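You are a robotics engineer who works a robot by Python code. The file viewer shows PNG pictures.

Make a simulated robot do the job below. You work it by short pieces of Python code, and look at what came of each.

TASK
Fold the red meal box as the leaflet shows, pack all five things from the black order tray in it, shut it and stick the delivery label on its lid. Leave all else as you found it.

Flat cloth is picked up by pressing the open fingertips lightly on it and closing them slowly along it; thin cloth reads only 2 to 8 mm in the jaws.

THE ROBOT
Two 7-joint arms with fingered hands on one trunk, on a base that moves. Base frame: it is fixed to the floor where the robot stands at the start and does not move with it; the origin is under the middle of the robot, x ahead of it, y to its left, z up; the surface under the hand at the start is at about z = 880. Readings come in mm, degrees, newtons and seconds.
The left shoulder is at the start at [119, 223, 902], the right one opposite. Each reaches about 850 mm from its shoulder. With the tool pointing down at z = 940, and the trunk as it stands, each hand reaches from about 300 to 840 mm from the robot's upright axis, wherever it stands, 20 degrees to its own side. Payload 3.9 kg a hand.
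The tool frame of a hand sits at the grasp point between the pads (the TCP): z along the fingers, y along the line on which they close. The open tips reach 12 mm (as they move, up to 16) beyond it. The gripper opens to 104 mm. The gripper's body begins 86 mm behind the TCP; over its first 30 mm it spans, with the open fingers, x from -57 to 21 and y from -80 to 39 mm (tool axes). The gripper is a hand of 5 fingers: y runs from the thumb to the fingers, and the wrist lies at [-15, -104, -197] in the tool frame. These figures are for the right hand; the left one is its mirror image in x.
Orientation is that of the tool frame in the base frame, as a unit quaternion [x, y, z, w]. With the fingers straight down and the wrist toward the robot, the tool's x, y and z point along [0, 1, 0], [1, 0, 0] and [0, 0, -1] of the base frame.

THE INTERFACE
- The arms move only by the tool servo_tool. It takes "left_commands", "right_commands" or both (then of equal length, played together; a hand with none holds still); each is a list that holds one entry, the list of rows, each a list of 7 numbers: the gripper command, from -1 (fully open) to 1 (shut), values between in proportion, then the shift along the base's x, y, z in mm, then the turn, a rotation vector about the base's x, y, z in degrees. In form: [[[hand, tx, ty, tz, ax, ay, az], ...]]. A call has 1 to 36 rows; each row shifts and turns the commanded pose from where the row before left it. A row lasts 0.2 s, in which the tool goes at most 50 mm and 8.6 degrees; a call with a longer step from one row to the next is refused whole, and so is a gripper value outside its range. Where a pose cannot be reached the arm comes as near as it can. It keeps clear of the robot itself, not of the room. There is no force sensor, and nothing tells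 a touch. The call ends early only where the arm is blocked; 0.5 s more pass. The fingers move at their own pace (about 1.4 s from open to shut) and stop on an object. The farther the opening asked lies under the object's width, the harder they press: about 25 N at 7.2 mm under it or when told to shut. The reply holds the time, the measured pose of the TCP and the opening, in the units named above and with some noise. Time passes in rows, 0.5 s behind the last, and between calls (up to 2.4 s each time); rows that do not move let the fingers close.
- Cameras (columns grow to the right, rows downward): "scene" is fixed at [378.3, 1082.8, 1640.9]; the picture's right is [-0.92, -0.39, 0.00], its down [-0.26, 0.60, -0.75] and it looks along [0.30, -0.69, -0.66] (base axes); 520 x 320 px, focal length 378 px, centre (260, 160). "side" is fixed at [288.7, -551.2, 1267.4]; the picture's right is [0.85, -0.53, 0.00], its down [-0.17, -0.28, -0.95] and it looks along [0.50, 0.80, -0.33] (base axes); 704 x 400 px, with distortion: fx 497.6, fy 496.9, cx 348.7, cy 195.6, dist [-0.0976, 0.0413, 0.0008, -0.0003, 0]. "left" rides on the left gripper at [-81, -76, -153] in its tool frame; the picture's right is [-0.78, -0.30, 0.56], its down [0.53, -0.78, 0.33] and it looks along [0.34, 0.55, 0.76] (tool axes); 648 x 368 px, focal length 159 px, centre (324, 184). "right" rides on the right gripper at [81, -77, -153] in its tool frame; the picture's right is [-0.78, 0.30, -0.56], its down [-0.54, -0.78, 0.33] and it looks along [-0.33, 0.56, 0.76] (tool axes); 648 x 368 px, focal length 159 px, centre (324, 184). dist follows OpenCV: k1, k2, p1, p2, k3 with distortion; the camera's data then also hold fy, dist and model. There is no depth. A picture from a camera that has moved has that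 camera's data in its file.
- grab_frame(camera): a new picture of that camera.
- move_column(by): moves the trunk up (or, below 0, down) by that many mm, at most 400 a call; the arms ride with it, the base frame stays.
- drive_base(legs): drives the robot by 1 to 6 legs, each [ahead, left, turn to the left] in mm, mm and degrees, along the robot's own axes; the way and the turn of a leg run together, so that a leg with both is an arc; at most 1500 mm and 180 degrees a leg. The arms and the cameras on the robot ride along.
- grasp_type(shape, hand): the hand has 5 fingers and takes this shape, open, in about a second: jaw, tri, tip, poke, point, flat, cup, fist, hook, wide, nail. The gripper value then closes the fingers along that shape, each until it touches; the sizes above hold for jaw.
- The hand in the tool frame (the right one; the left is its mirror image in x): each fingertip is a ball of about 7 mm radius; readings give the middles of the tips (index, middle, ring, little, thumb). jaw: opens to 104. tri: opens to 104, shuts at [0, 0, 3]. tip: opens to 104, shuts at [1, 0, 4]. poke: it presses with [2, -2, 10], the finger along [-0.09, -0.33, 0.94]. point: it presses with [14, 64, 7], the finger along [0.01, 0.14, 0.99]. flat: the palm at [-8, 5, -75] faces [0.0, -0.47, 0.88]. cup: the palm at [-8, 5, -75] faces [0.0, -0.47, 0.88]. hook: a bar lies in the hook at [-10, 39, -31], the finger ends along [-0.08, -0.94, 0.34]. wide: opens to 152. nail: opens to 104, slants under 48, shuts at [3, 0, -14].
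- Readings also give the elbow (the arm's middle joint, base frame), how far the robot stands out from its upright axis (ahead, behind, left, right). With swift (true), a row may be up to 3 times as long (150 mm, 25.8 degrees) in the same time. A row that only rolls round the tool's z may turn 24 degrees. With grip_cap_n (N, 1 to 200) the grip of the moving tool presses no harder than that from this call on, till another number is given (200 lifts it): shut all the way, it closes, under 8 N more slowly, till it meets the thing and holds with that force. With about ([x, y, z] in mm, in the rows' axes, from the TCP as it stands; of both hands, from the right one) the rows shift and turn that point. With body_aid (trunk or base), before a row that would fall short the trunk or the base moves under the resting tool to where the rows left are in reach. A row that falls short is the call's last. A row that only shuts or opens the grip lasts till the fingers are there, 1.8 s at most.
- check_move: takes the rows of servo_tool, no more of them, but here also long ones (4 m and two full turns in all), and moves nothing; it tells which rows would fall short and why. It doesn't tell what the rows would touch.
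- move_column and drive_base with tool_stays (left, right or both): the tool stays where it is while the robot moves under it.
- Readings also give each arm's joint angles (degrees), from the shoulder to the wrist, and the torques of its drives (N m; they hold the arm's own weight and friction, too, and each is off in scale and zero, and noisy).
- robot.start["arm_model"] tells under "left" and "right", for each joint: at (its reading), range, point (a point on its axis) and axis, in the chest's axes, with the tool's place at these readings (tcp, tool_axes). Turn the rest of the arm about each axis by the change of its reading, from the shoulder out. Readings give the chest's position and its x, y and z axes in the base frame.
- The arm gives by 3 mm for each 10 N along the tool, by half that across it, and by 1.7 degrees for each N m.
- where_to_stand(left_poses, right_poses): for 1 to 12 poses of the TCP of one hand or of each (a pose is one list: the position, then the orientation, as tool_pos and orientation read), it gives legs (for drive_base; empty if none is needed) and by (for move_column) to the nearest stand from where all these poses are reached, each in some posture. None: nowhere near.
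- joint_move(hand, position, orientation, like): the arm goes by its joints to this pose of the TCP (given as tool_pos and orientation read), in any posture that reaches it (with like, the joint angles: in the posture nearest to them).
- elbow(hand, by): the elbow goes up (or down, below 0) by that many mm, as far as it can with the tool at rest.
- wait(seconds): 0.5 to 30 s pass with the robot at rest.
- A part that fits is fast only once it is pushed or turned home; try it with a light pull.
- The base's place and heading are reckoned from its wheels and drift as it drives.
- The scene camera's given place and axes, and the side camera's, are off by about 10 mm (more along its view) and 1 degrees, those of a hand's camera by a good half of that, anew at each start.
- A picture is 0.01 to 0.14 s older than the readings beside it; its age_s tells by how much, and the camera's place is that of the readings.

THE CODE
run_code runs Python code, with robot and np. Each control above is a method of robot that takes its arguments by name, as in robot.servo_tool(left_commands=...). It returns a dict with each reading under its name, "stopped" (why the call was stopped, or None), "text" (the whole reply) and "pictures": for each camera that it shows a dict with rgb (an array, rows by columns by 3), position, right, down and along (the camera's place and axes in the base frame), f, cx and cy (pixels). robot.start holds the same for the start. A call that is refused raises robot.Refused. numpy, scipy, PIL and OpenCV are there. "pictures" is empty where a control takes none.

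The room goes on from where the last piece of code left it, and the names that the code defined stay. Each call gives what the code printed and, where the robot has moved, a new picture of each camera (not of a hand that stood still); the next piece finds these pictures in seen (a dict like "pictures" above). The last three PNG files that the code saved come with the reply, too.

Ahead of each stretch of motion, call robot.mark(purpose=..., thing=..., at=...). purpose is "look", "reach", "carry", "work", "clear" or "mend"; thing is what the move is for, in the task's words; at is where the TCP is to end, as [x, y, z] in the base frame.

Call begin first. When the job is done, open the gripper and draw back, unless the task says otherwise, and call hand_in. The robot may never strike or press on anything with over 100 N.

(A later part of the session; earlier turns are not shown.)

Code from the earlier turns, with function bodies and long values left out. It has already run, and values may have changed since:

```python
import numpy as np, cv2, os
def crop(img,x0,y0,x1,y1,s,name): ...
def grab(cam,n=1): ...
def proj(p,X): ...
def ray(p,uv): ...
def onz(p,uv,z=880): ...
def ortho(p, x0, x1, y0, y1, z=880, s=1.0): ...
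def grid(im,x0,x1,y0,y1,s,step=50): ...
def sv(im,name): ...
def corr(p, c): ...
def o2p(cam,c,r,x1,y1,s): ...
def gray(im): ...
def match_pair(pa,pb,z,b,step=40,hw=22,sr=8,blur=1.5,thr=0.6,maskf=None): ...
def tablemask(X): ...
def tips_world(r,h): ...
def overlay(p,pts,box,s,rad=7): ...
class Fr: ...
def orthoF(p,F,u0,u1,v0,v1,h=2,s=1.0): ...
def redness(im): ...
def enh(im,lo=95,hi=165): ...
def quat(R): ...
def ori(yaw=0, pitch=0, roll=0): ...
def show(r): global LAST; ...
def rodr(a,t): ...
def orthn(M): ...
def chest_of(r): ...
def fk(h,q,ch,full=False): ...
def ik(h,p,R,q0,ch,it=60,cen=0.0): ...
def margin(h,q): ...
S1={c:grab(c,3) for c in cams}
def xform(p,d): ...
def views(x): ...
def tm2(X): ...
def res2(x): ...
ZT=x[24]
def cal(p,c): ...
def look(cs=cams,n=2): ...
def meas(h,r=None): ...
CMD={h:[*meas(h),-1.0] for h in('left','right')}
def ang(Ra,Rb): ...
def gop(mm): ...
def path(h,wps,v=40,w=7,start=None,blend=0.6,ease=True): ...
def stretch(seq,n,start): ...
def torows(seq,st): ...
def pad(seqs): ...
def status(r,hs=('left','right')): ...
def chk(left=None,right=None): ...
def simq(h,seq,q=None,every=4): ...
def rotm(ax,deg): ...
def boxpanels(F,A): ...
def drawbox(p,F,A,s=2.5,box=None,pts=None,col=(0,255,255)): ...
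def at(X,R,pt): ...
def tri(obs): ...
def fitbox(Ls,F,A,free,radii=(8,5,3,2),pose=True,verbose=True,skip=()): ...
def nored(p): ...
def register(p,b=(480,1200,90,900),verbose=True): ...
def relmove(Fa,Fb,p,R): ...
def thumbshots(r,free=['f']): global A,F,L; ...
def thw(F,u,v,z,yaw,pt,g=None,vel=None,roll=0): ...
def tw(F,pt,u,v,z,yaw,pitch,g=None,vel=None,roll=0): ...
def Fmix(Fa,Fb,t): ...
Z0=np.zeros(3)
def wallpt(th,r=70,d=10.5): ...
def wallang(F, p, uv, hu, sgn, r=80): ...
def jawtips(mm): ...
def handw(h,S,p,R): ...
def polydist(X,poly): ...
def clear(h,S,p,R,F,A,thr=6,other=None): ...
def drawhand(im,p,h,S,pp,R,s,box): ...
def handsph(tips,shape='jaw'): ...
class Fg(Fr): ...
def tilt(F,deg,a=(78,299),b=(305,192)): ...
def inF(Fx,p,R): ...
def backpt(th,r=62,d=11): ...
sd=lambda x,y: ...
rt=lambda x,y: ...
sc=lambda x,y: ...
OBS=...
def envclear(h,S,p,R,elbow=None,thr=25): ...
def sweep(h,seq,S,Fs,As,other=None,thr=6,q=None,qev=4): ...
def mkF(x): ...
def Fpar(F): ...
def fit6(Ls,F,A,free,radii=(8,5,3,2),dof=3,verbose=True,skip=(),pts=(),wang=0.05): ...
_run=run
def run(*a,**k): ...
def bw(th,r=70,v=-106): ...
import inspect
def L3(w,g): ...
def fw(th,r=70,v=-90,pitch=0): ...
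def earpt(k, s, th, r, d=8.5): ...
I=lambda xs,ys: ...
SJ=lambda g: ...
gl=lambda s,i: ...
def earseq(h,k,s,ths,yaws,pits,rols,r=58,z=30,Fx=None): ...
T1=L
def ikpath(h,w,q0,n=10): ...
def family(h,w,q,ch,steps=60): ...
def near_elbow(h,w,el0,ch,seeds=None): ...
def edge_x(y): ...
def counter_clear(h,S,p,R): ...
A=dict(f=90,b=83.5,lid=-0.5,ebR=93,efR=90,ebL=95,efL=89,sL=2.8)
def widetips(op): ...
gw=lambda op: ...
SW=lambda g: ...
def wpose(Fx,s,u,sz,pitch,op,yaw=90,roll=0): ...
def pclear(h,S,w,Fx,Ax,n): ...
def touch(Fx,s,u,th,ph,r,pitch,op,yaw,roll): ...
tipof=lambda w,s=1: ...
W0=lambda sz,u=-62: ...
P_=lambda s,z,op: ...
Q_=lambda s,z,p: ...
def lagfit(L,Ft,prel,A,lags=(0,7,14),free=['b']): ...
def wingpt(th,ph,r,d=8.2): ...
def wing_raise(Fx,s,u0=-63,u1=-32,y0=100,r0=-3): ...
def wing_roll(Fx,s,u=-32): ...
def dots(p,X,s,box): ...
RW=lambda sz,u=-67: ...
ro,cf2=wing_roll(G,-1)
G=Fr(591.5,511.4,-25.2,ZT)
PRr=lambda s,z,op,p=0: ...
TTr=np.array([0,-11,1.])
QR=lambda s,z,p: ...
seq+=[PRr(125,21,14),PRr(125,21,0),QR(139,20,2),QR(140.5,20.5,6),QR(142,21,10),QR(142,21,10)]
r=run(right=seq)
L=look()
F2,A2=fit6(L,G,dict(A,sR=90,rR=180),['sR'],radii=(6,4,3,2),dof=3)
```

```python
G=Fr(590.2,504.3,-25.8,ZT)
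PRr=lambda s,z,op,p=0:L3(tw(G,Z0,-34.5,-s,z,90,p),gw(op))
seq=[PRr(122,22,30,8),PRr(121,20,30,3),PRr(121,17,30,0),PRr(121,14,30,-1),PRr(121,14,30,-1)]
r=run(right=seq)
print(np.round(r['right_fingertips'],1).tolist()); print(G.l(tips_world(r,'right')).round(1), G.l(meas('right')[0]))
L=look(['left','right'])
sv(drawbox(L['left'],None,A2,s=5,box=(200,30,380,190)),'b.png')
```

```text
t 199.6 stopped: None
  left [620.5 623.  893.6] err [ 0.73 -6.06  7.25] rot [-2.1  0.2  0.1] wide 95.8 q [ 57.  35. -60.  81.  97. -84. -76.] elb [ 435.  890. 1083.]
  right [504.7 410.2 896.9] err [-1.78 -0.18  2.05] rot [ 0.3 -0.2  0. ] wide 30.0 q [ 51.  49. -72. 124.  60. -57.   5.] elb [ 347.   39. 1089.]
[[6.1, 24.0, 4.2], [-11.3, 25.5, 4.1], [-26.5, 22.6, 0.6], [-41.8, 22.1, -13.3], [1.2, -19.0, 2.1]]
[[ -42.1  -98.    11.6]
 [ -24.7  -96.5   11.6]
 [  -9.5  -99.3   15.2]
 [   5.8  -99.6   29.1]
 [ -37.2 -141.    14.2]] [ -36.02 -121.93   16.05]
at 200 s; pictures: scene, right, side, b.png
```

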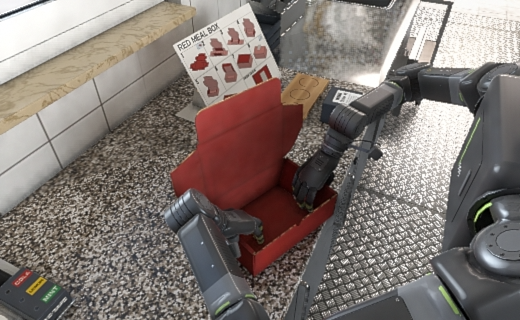

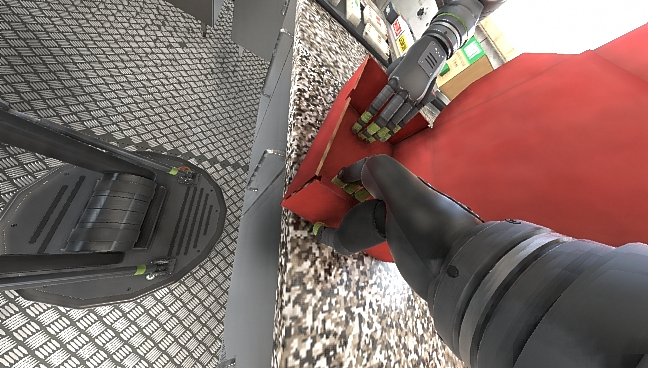

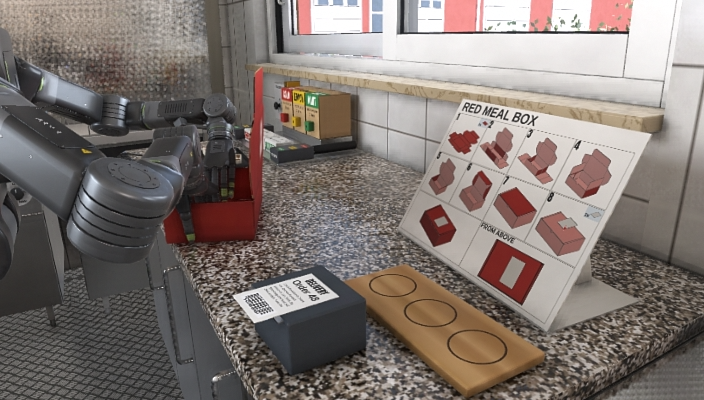

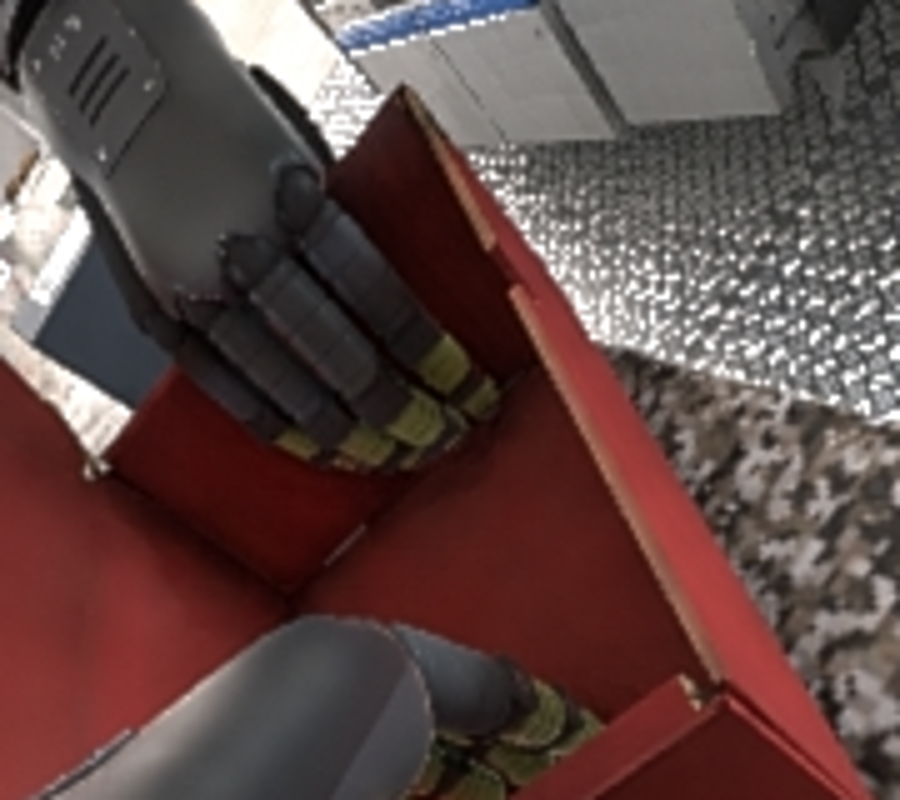

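```python
seq=[PRr(122.5,16.5,24,-1),PRr(124.5,17.5,14,0),PRr(124.5,17.5,0,0),PRr(126.5,17.5,0,0),PRr(126.5,17.5,0,0)]
r=run(right=seq)
print(np.round(r['right_fingertips'],1).tolist()); print(G.l(tips_world(r,'right')).round(1), G.l(meas('right')[0]))
L=look(['left','right'])
sv(drawbox(L['left'],None,A2,s=5,box=(200,30,380,190)),'b.png')
```

```text
t 201.5 stopped: None
  left [622.9 624.6 895.8] err [ 3.13 -4.46  9.45] rot [-2.2  0.2 -0.1] wide 100.0 q [ 57.  35. -60.  81.  97. -84. -76.] elb [ 434.  892. 1085.]
  right [504.1 405.2 897.1] err [ 0.02 -0.23 -1.25] rot [ 0.1 -0.   0.3] wide 12.4 q [ 50.  51. -72. 125.  60. -56.   4.] elb [ 338.   33. 1092.]
[[4.5, 12.2, 4.5], [-11.2, 13.6, 3.5], [-27.0, 14.7, -1.1], [-43.7, 14.1, -12.7], [0.4, -5.6, -0.4]]
[[ -38.9 -114.5   11.8]
 [ -23.2 -113.    12.8]
 [  -7.5 -111.9   17.4]
 [   9.3 -112.4   29. ]
 [ -34.8 -132.3   16.6]] [ -34.39 -126.69   16.25]
at 201 s; pictures: scene, right, left, side, b.png
```

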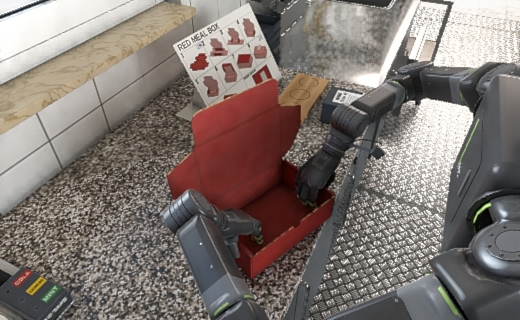

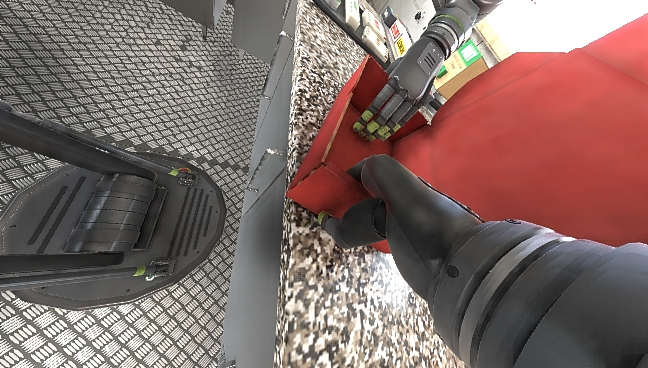

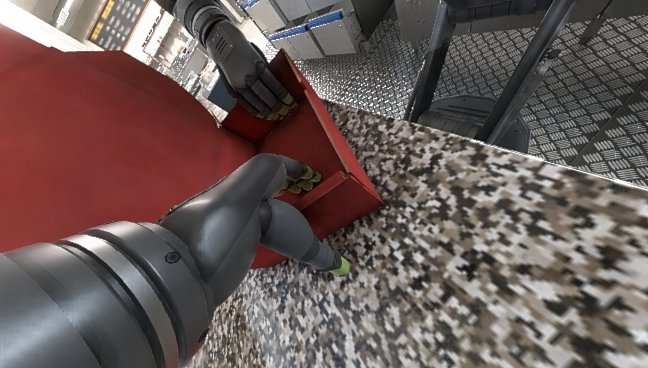

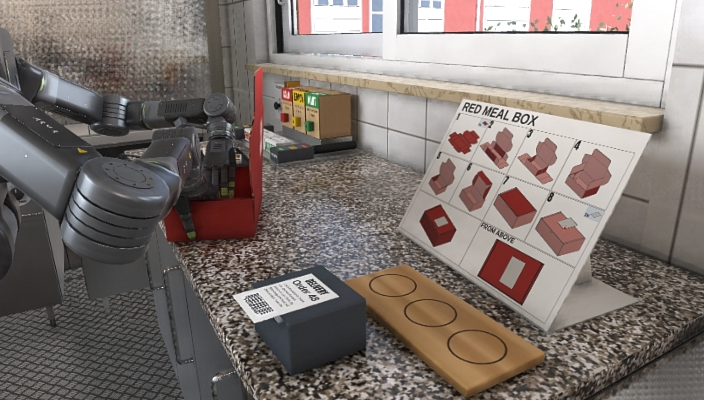

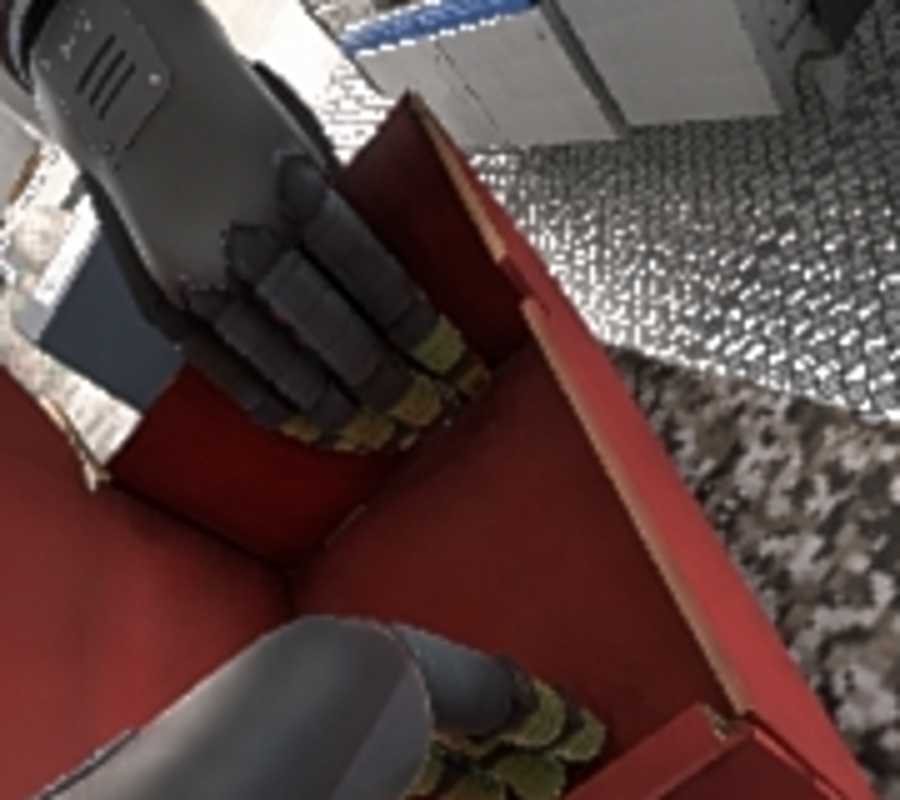

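```python
TTr=np.array([0.4,-5.6,0.]); QR=lambda s,z,p:L3(tw(G,TTr,-34.8,-s,z,90,p),1.0)
r=run(right=[QR(133.5,18,4),QR(134.5,18,8),QR(134,15,7),QR(133,13,5),QR(132.5,16,4)])
print(np.round(r['right_fingertips'],1).tolist()); print(G.l(tips_world(r,'right')).round(1), G.l(meas('right')[0]))
L=look(n=6)
F2,A2=fit6(L,G,dict(A,sR=90,rR=180),['sR','b'],radii=(6,4,3,2),dof=3)
def enh(p,box,s,gain=2.2):
    im=drawbox(p,None,A,s=s,box=box).astype(float); return np.clip(255*(im/255*gain)**0.8,0,255).astype(np.uint8)
sv(enh(L['left'],(240,80,320,160),11),'b.png'); sv(enh(L['right'],(330,70,440,160),9),'c.png'); sv(enh(L['scene'],(260,160,345,235),10),'a.png')
```

```text
t 202.8 stopped: None
  left [622.4 625.  894. ] err [ 2.63 -4.06  7.65] rot [-2.   0.1 -0.1] wide 95.1 q [ 57.  35. -60.  81.  97. -84. -76.] elb [ 432.  889. 1082.]
  right [501.4 404.  896.9] err [-2.59 -1.01 -0.34] rot [-0.1  0.2  0.1] wide 11.2 q [ 48.  53. -70. 126.  60. -50.   2.] elb [ 322.   25. 1090.]
[[4.5, 12.2, 4.5], [-9.9, 12.8, 3.6], [-27.3, 13.8, -0.7], [-43.7, 14.1, -12.7], [0.1, -6.3, 0.6]]
[[ -40.8 -116.5   12.4]
 [ -26.4 -115.9   13.3]
 [  -9.  -115.2   17.6]
 [   7.4 -115.6   29.5]
 [ -36.4 -135.2   15. ]] [ -36.29 -128.95   16.05]
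pose [592.2 509.5 -26.  880.8   0.    0. ] {'sR': 91.0, 'b': 86.7} n [191, 282, 138, 147] med 0.51
at 203 s; pictures: scene, right, left, side, b.png, c.png, a.png
```

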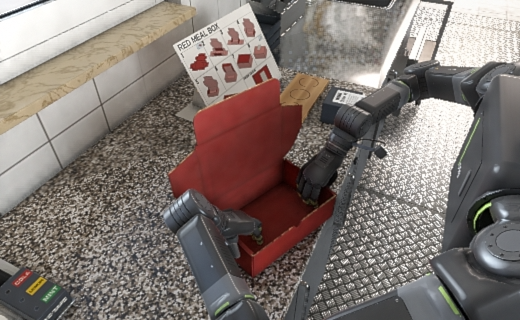

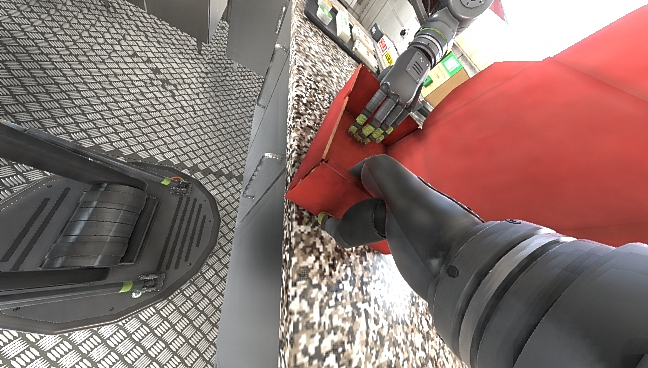

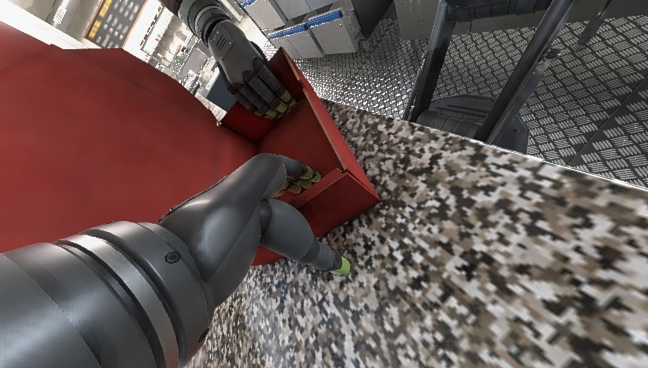

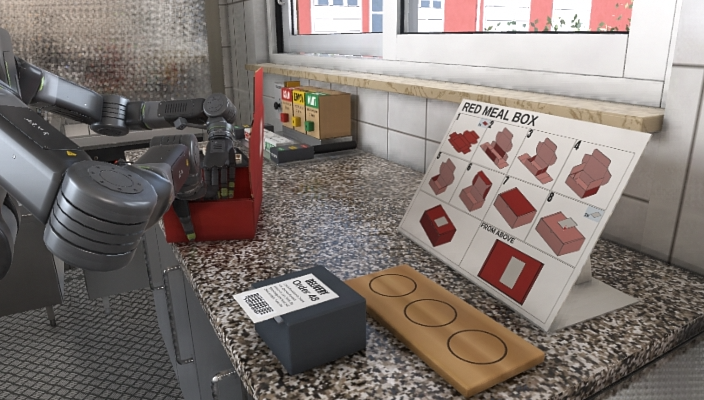

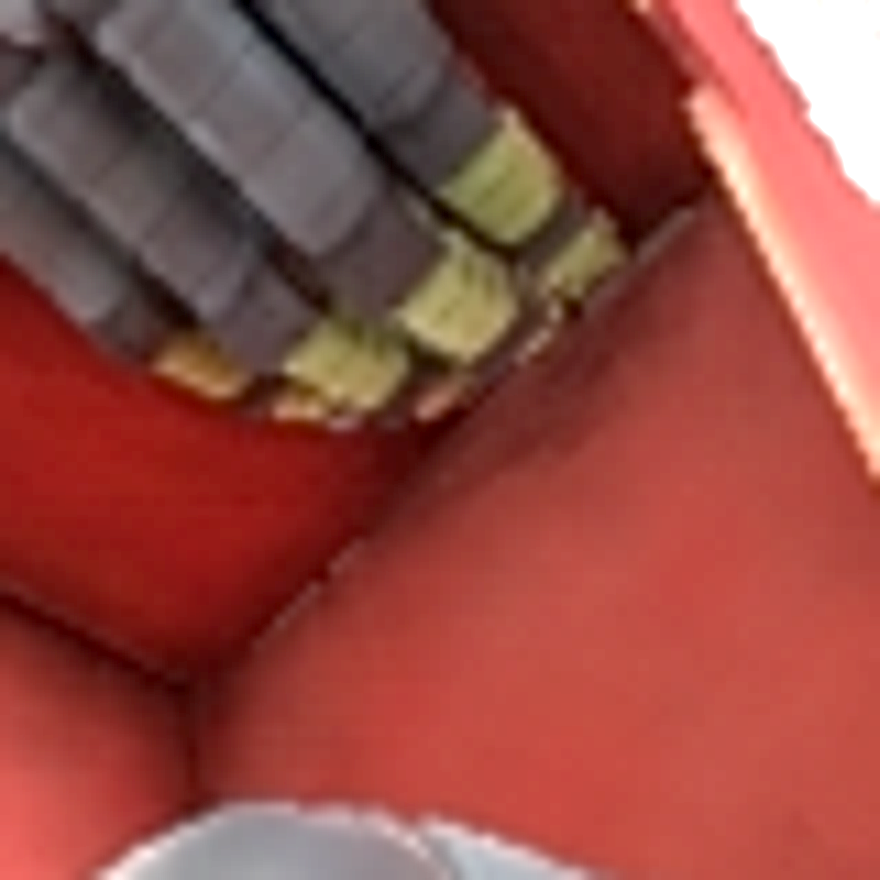

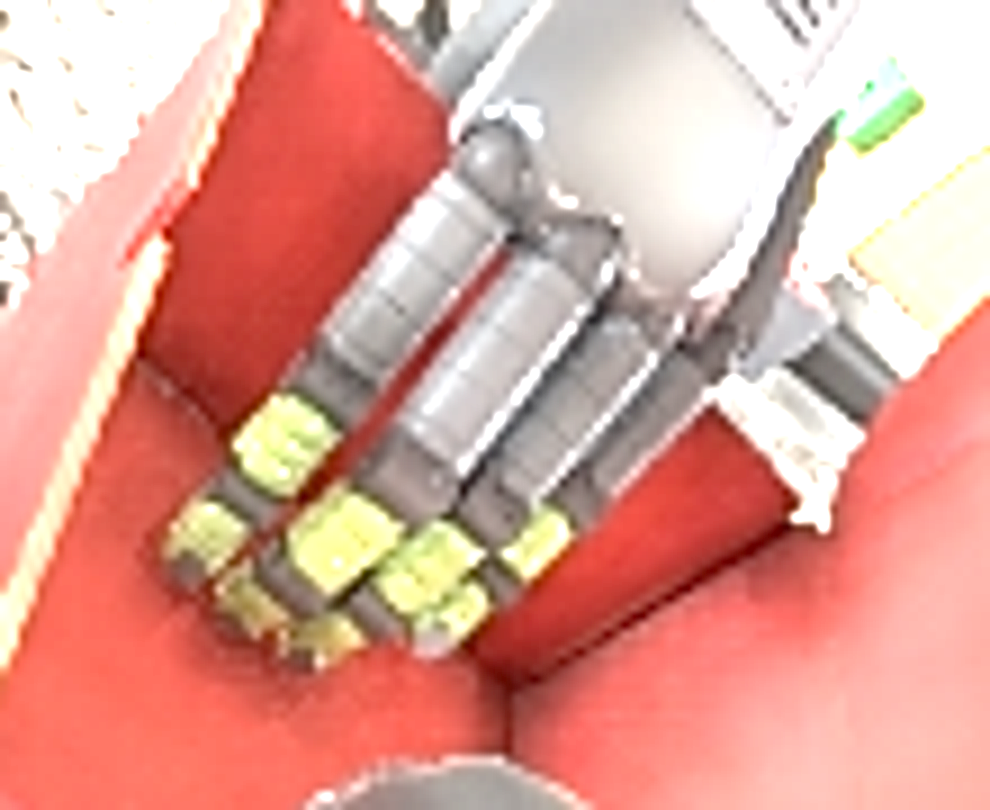

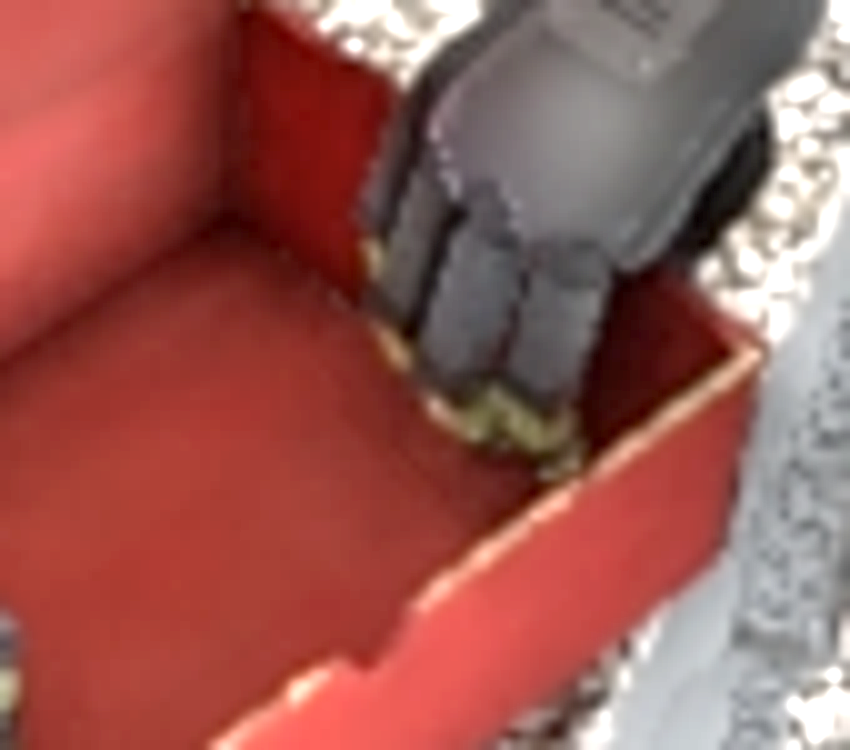

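```python
G=Fr(592.2,509.5,-26.0,ZT); A.update(sR=90,rR=180,ebR=90,efR=90,b=86.7,f=88)
s1=cal(S1['left'],'left'); s1r=cal(S1['right'],'right')
print(s1['position'],s1r['position'],T1['left']['position'])
sv(drawbox(s1,None,A,s=2),'a.png'); sv(drawbox(s1r,None,A,s=2),'b.png'); sv(drawbox(T1['left'],None,A,s=5,box=(170,230,390,368)),'c.png')
```

```text
[ 520.11  852.72 1272.75] [ 530.64  576.72 1323.72] [ 408.18  902.95 1120.71]
at 203 s; pictures: a.png, b.png, c.png
```

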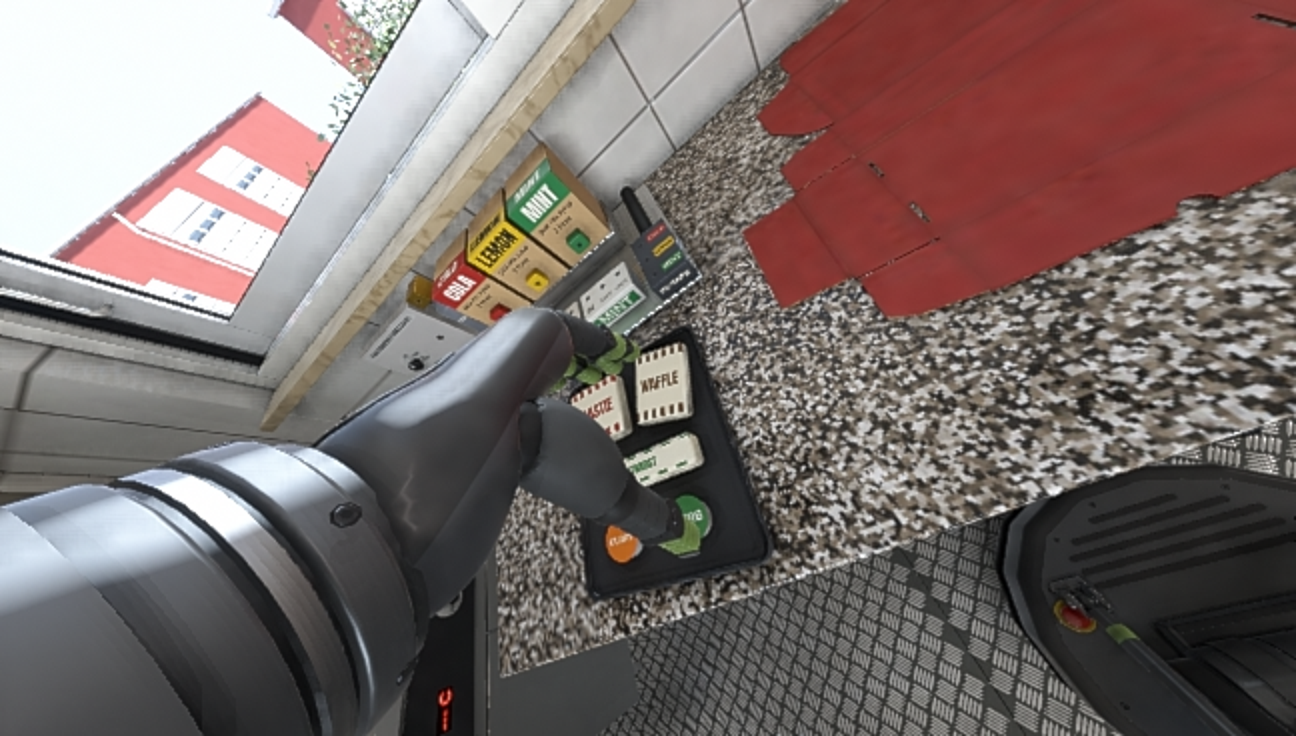

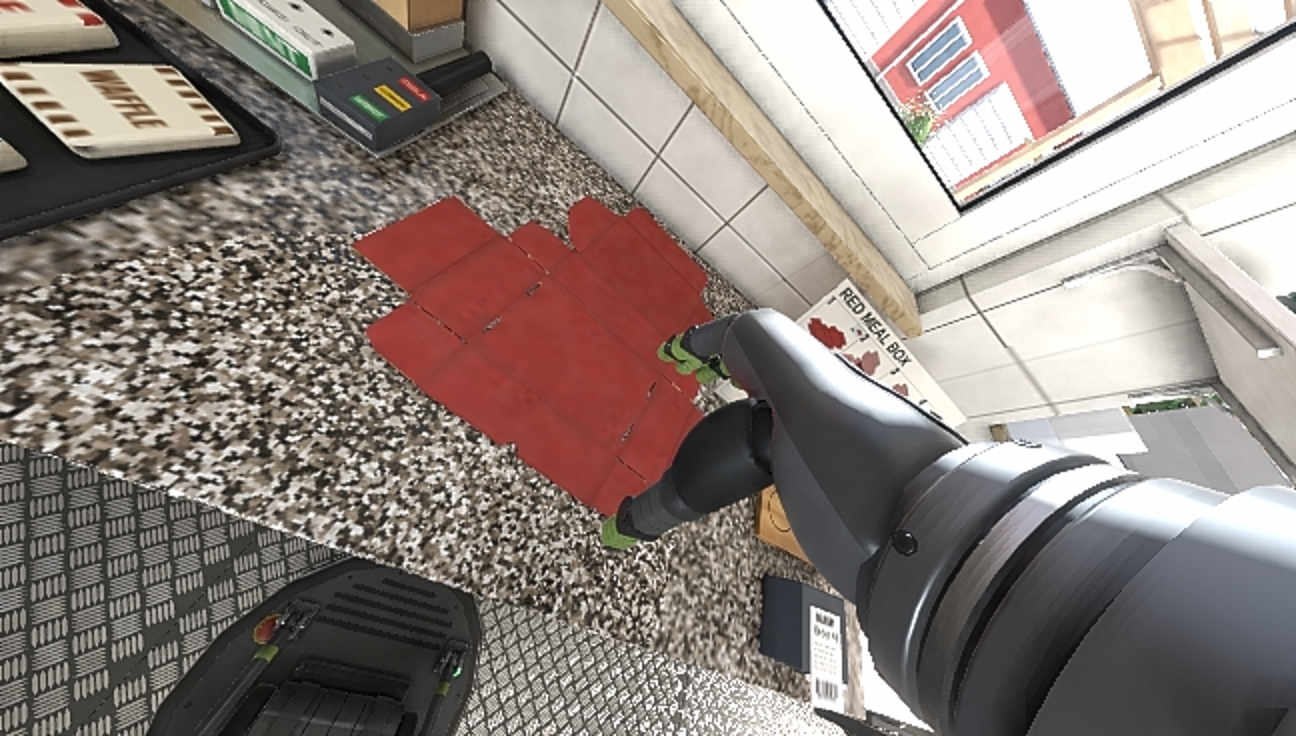

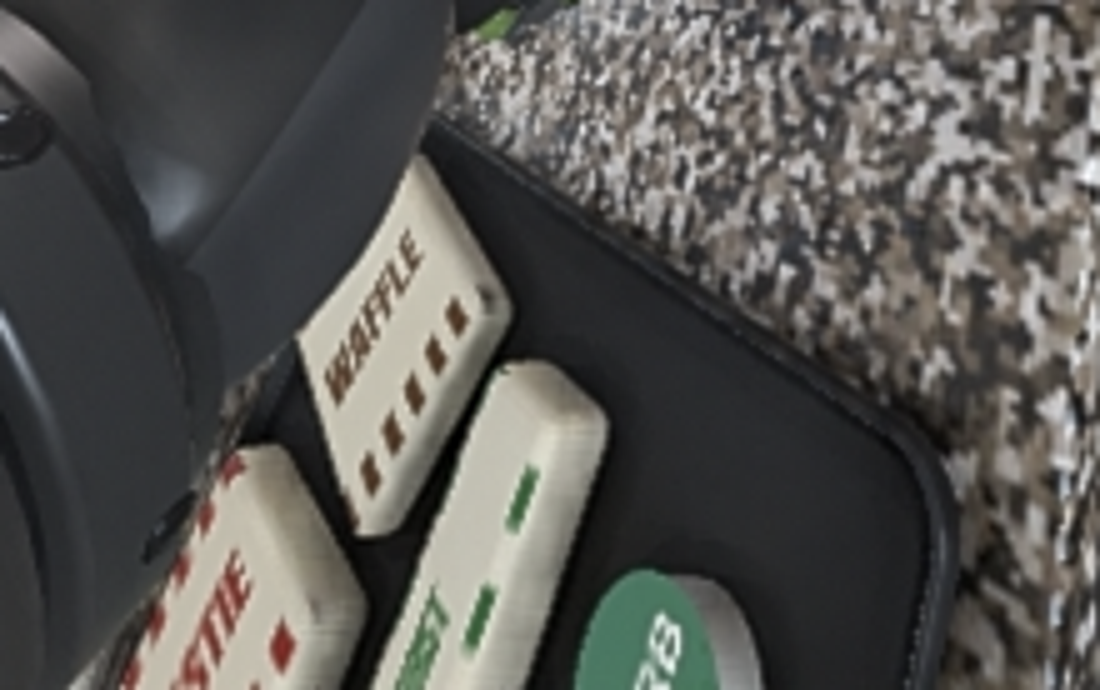

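```python
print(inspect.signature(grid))
def og(p,z,s=2.2,b=(500,880,900,1250)):
    im=ortho(p,*b,z=z,s=s).copy()
    for x in range(550,b[1],50):
        y_=int((b[1]-x)*s); cv2.line(im,(0,y_),(im.shape[1],y_),(0,255,255),1); cv2.putText(im,str(x),(2,y_-2),0,0.4,(255,255,0),1)
    for y in range(950,b[3],50):
        x_=int((b[3]-y)*s); cv2.line(im,(x_,0),(x_,im.shape[0]),(0,255,255),1); cv2.putText(im,str(y),(x_+2,12),0,0.4,(255,255,0),1)
    return im
sv(np.hstack([og(s1,915),og(T1['left'],915)]),'a.png')
sv(np.hstack([og(s1r,915),og(T1['right'],915)]),'b.png')
sv(np.hstack([og(L['side'],915),og(L['right'],915)]),'c.png')
```

```text
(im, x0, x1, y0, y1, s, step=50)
at 203 s; pictures: a.png, b.png, c.png
```

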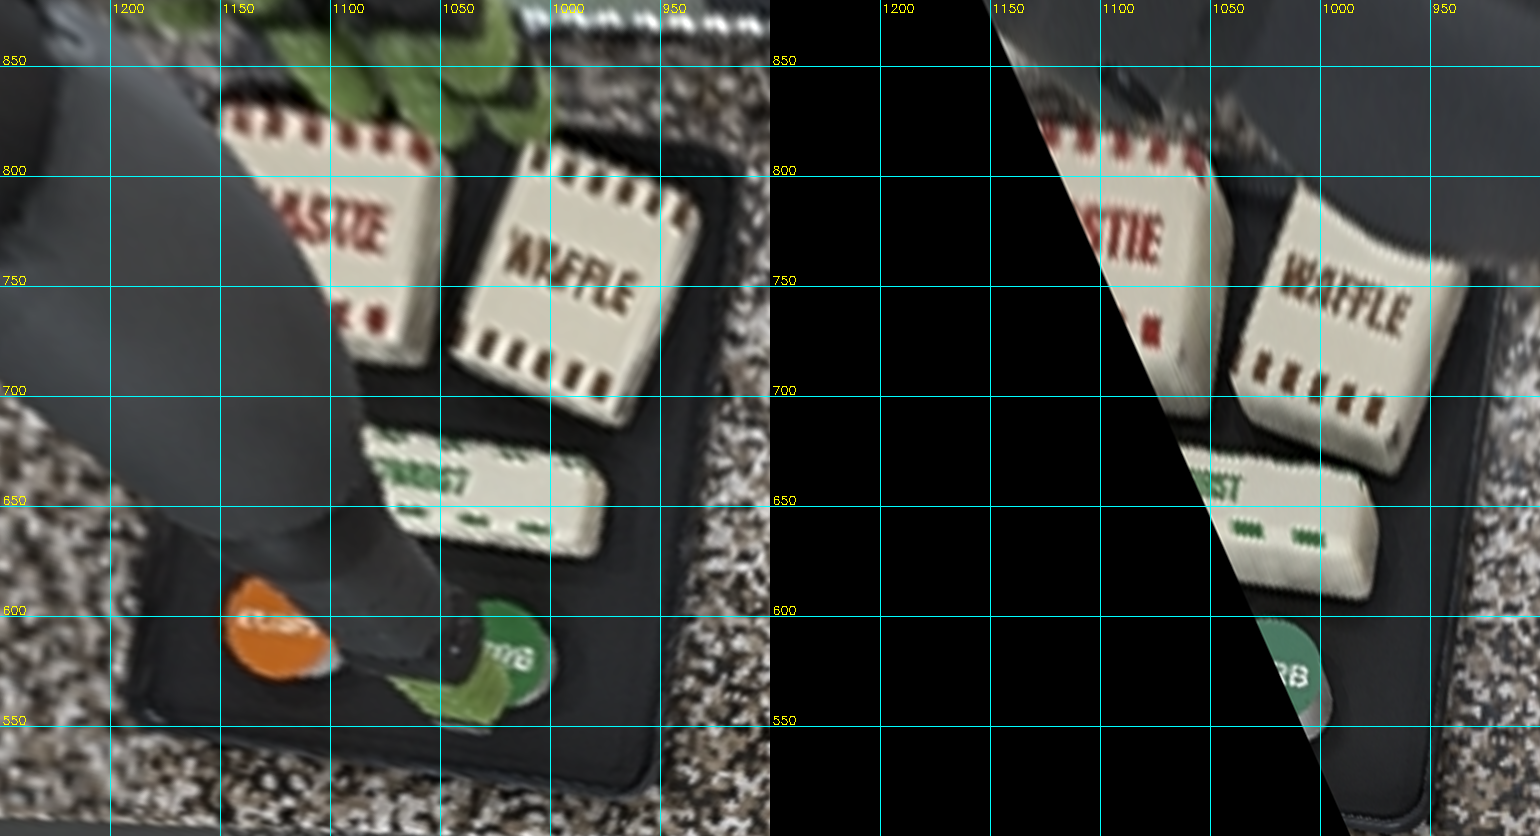

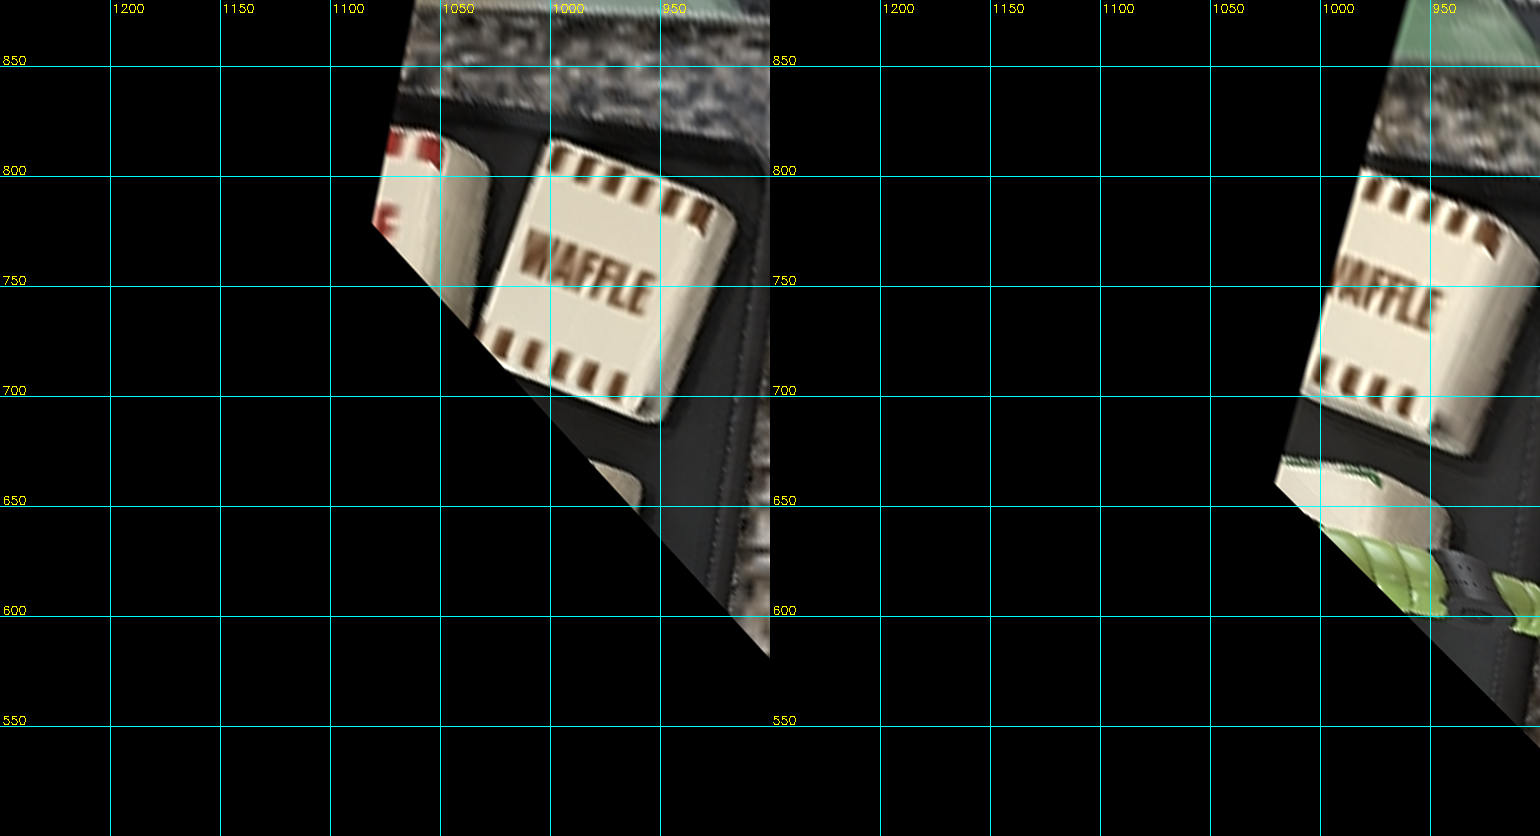

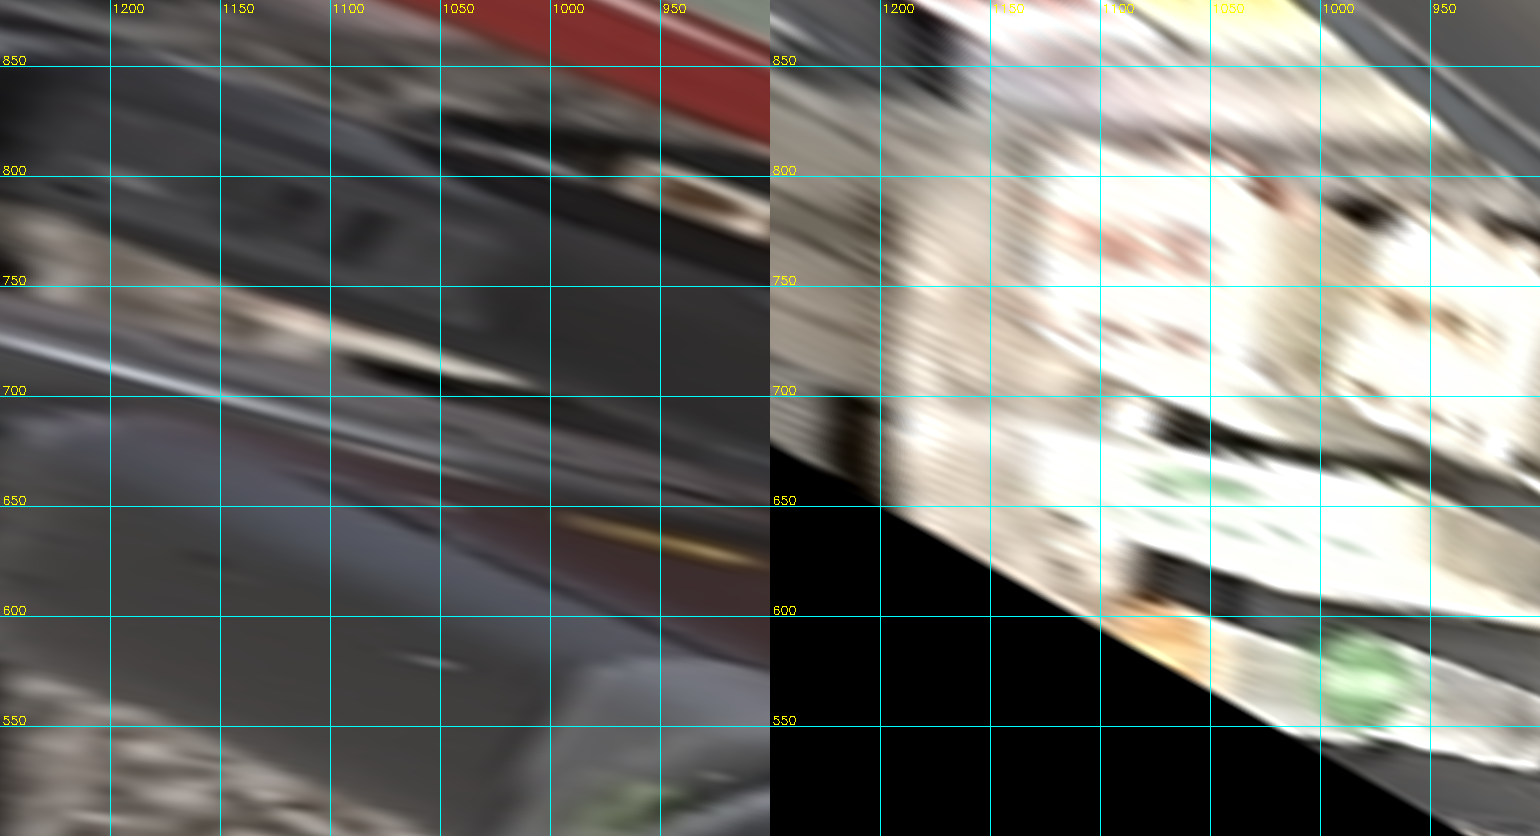

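```python
import inspect
L=look()
print(L.keys())
sv(drawbox(L['side'],G,A,s=2),'a.png')
sv(drawbox(L['scene'],G,A,s=2.5),'b.png')
sv(drawbox(L['right'],G,A,s=2),'c.png')
```

```text
dict_keys(['scene', 'side', 'left', 'right'])
at 203 s; pictures: a.png, b.png, c.png
```

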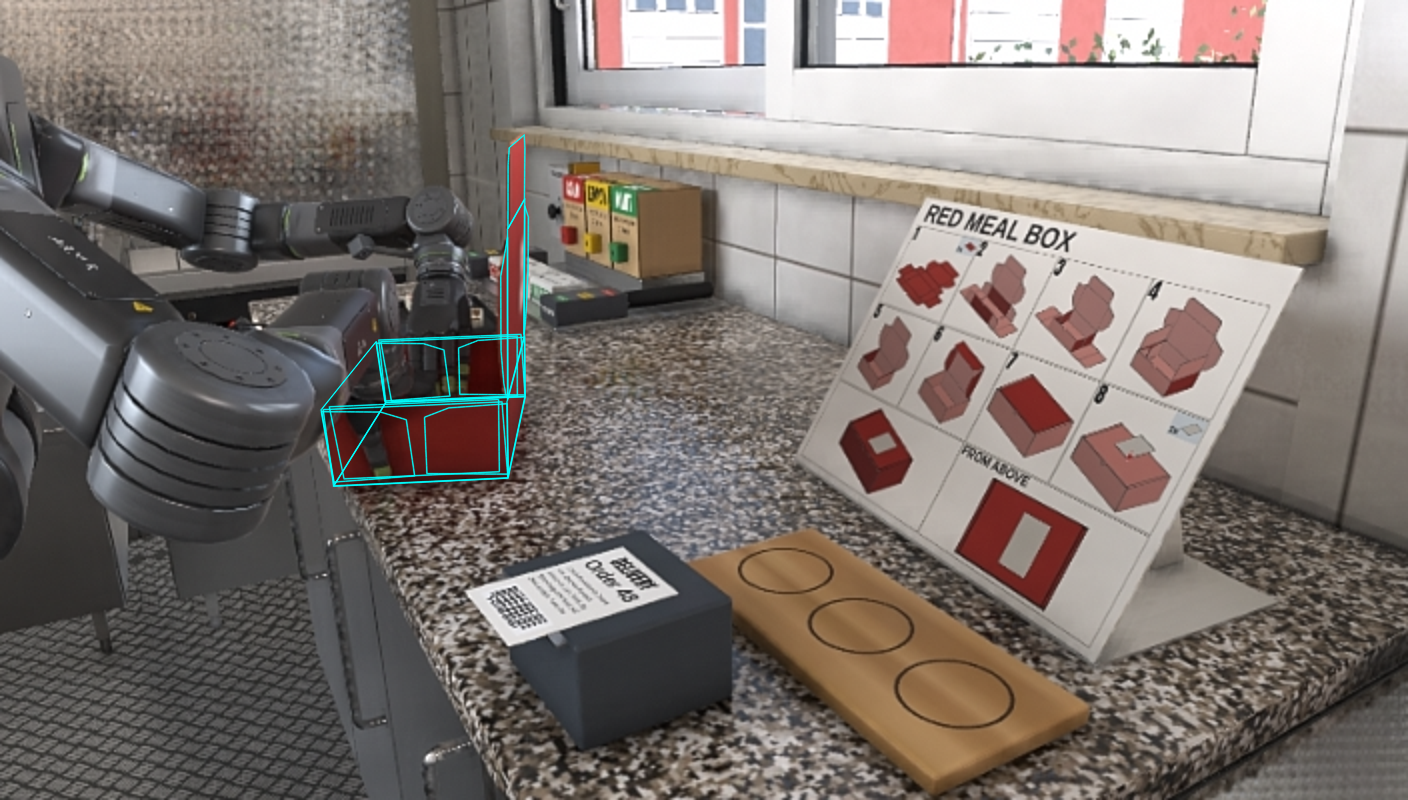

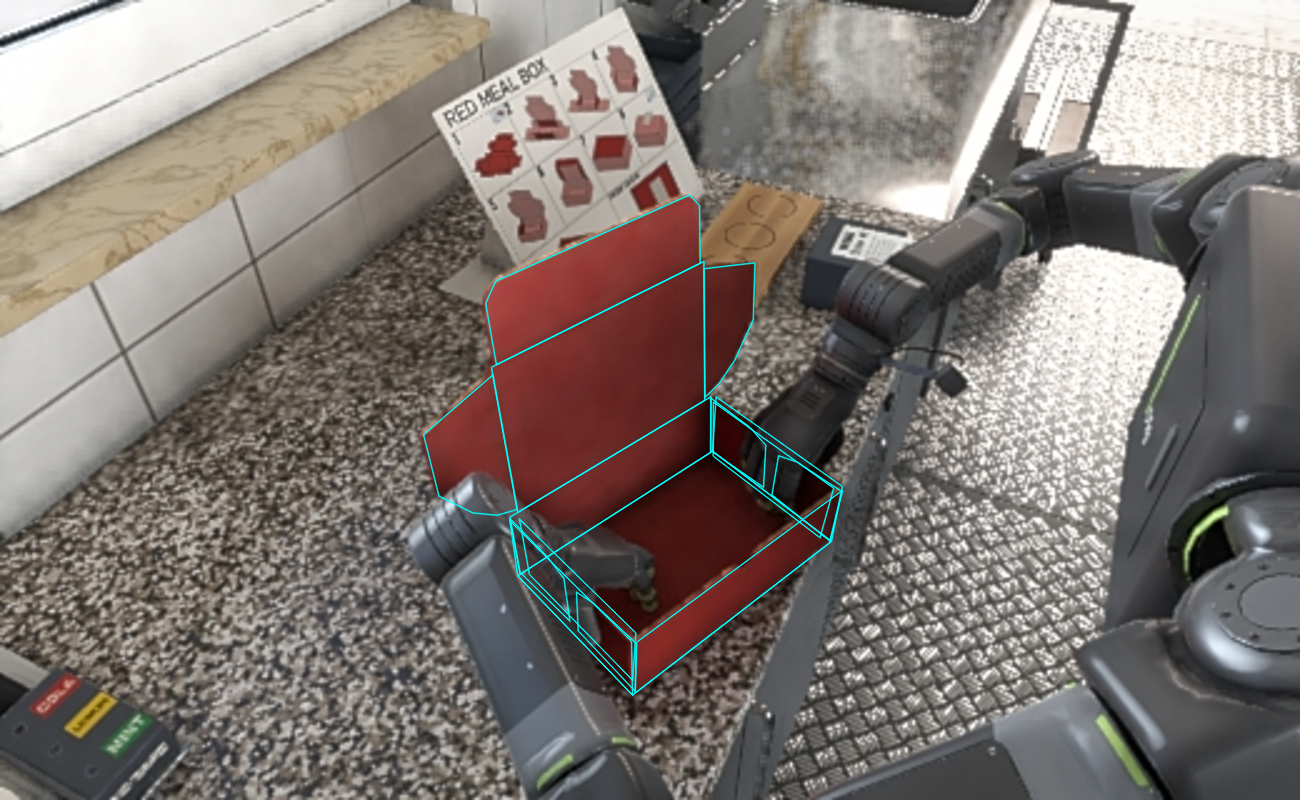

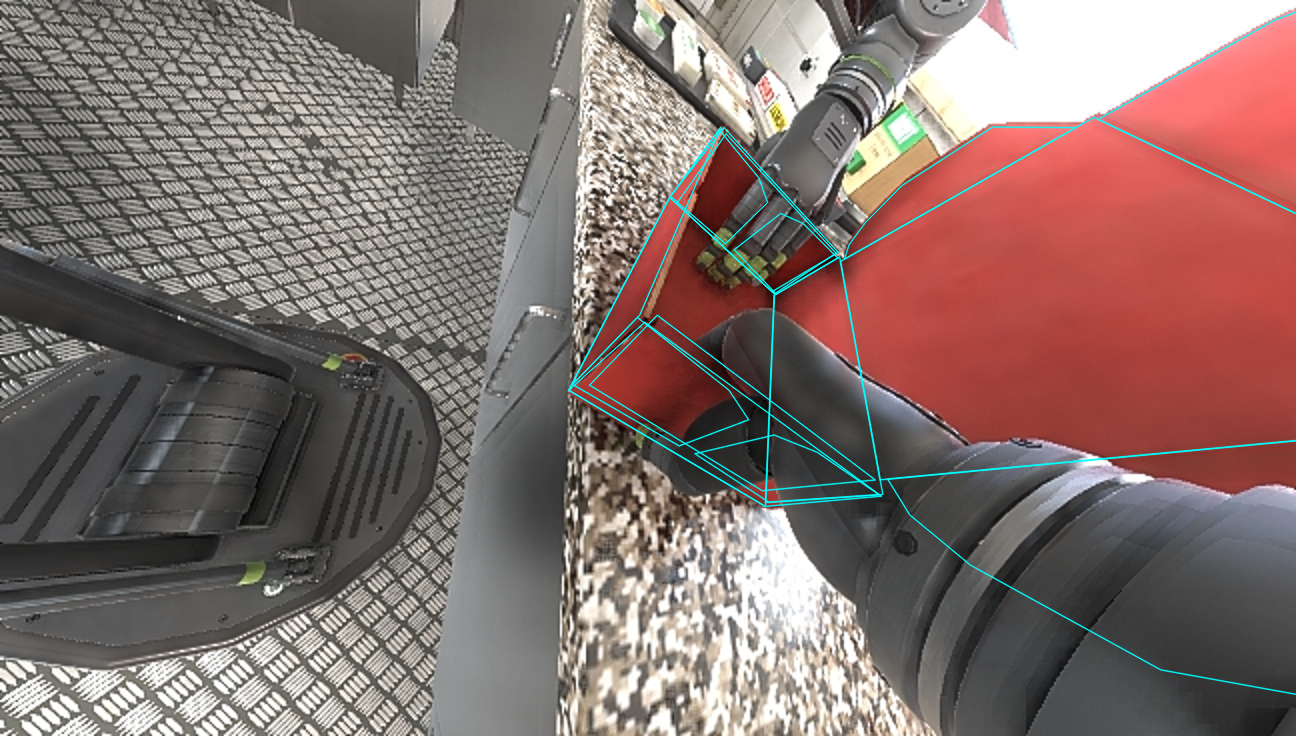

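```python
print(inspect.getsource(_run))
r=fit6(L,G,A,['b','lid'],radii=(5,3,2),dof=3)
print(type(r), r if not isinstance(r,tuple) else [type(x) for x in r])
pl=tw(G,Z0,-25,129,22,-90,2,1.0)
s0=path('left',[tw(G,Z0,-25,122,20,-90,-1,gw(100))],v=12)
s1_=path('left',[L3(pl,gw(70))],v=8,start=s0[-1])
sweep('left',s0+s1_,lambda g:SW(g),G,A)
Ft=Fr(614,510,-1.8,ZT)
def rel(F,p,R): return F.l(p),F.R.T@R
relL=rel(G,pl[0],pl[1]); relR=rel(G,CMD['right'][0],CMD['right'][1])
print(relL[0],relR[0])
n=9; ts=(1-np.cos(np.linspace(0,np.pi,n+1)[1:]))/2
sl_=[];sr_=[]
for i,t in enumerate(ts):
    Fx=Fmix(G,Ft,t); dz=np.array([0,0,min(1,(i+1)/3)*14])
    p,R=inF(Fx,*relL); sl_.append([p+dz,R,1.0]); p,R=inF(Fx,*relR); sr_.append([p+dz,R,1.0])
q=simq('left',s0+s1_+sl_,every=3); q=simq('right',sr_,every=3)
print(OBS)
```

```text
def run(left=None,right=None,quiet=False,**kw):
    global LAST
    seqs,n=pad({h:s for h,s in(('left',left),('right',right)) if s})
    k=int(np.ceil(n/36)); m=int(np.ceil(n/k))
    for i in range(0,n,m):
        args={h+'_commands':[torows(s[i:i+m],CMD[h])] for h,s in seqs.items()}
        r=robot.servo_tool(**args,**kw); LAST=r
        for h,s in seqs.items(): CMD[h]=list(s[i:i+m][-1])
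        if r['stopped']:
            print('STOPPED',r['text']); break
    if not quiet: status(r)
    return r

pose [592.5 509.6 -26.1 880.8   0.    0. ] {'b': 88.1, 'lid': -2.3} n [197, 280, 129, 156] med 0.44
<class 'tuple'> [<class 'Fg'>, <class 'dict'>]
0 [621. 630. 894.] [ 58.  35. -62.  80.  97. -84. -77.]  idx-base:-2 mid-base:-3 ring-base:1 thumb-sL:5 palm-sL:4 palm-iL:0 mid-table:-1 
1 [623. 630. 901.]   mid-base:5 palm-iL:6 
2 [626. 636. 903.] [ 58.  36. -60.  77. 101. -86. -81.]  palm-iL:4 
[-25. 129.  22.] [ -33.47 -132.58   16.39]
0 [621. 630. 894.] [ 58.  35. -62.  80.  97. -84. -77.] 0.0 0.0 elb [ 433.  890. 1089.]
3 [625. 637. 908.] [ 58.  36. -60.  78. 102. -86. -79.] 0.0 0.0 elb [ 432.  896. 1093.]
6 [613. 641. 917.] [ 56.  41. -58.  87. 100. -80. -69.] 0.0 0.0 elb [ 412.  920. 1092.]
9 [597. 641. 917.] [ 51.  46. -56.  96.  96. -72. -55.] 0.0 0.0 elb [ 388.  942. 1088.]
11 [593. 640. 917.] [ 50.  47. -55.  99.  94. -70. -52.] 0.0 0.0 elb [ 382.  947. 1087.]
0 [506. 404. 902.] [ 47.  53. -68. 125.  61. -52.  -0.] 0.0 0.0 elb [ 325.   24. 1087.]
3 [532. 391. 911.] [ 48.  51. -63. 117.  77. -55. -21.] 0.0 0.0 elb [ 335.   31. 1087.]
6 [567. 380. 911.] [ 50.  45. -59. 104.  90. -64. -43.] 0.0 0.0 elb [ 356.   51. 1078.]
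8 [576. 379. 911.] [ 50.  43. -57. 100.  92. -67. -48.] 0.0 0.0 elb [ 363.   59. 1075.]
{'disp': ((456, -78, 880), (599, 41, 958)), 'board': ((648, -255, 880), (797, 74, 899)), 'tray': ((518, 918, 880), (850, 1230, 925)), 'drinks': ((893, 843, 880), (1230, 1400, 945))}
at 203 s; pictures: none, as the robot has not moved
```

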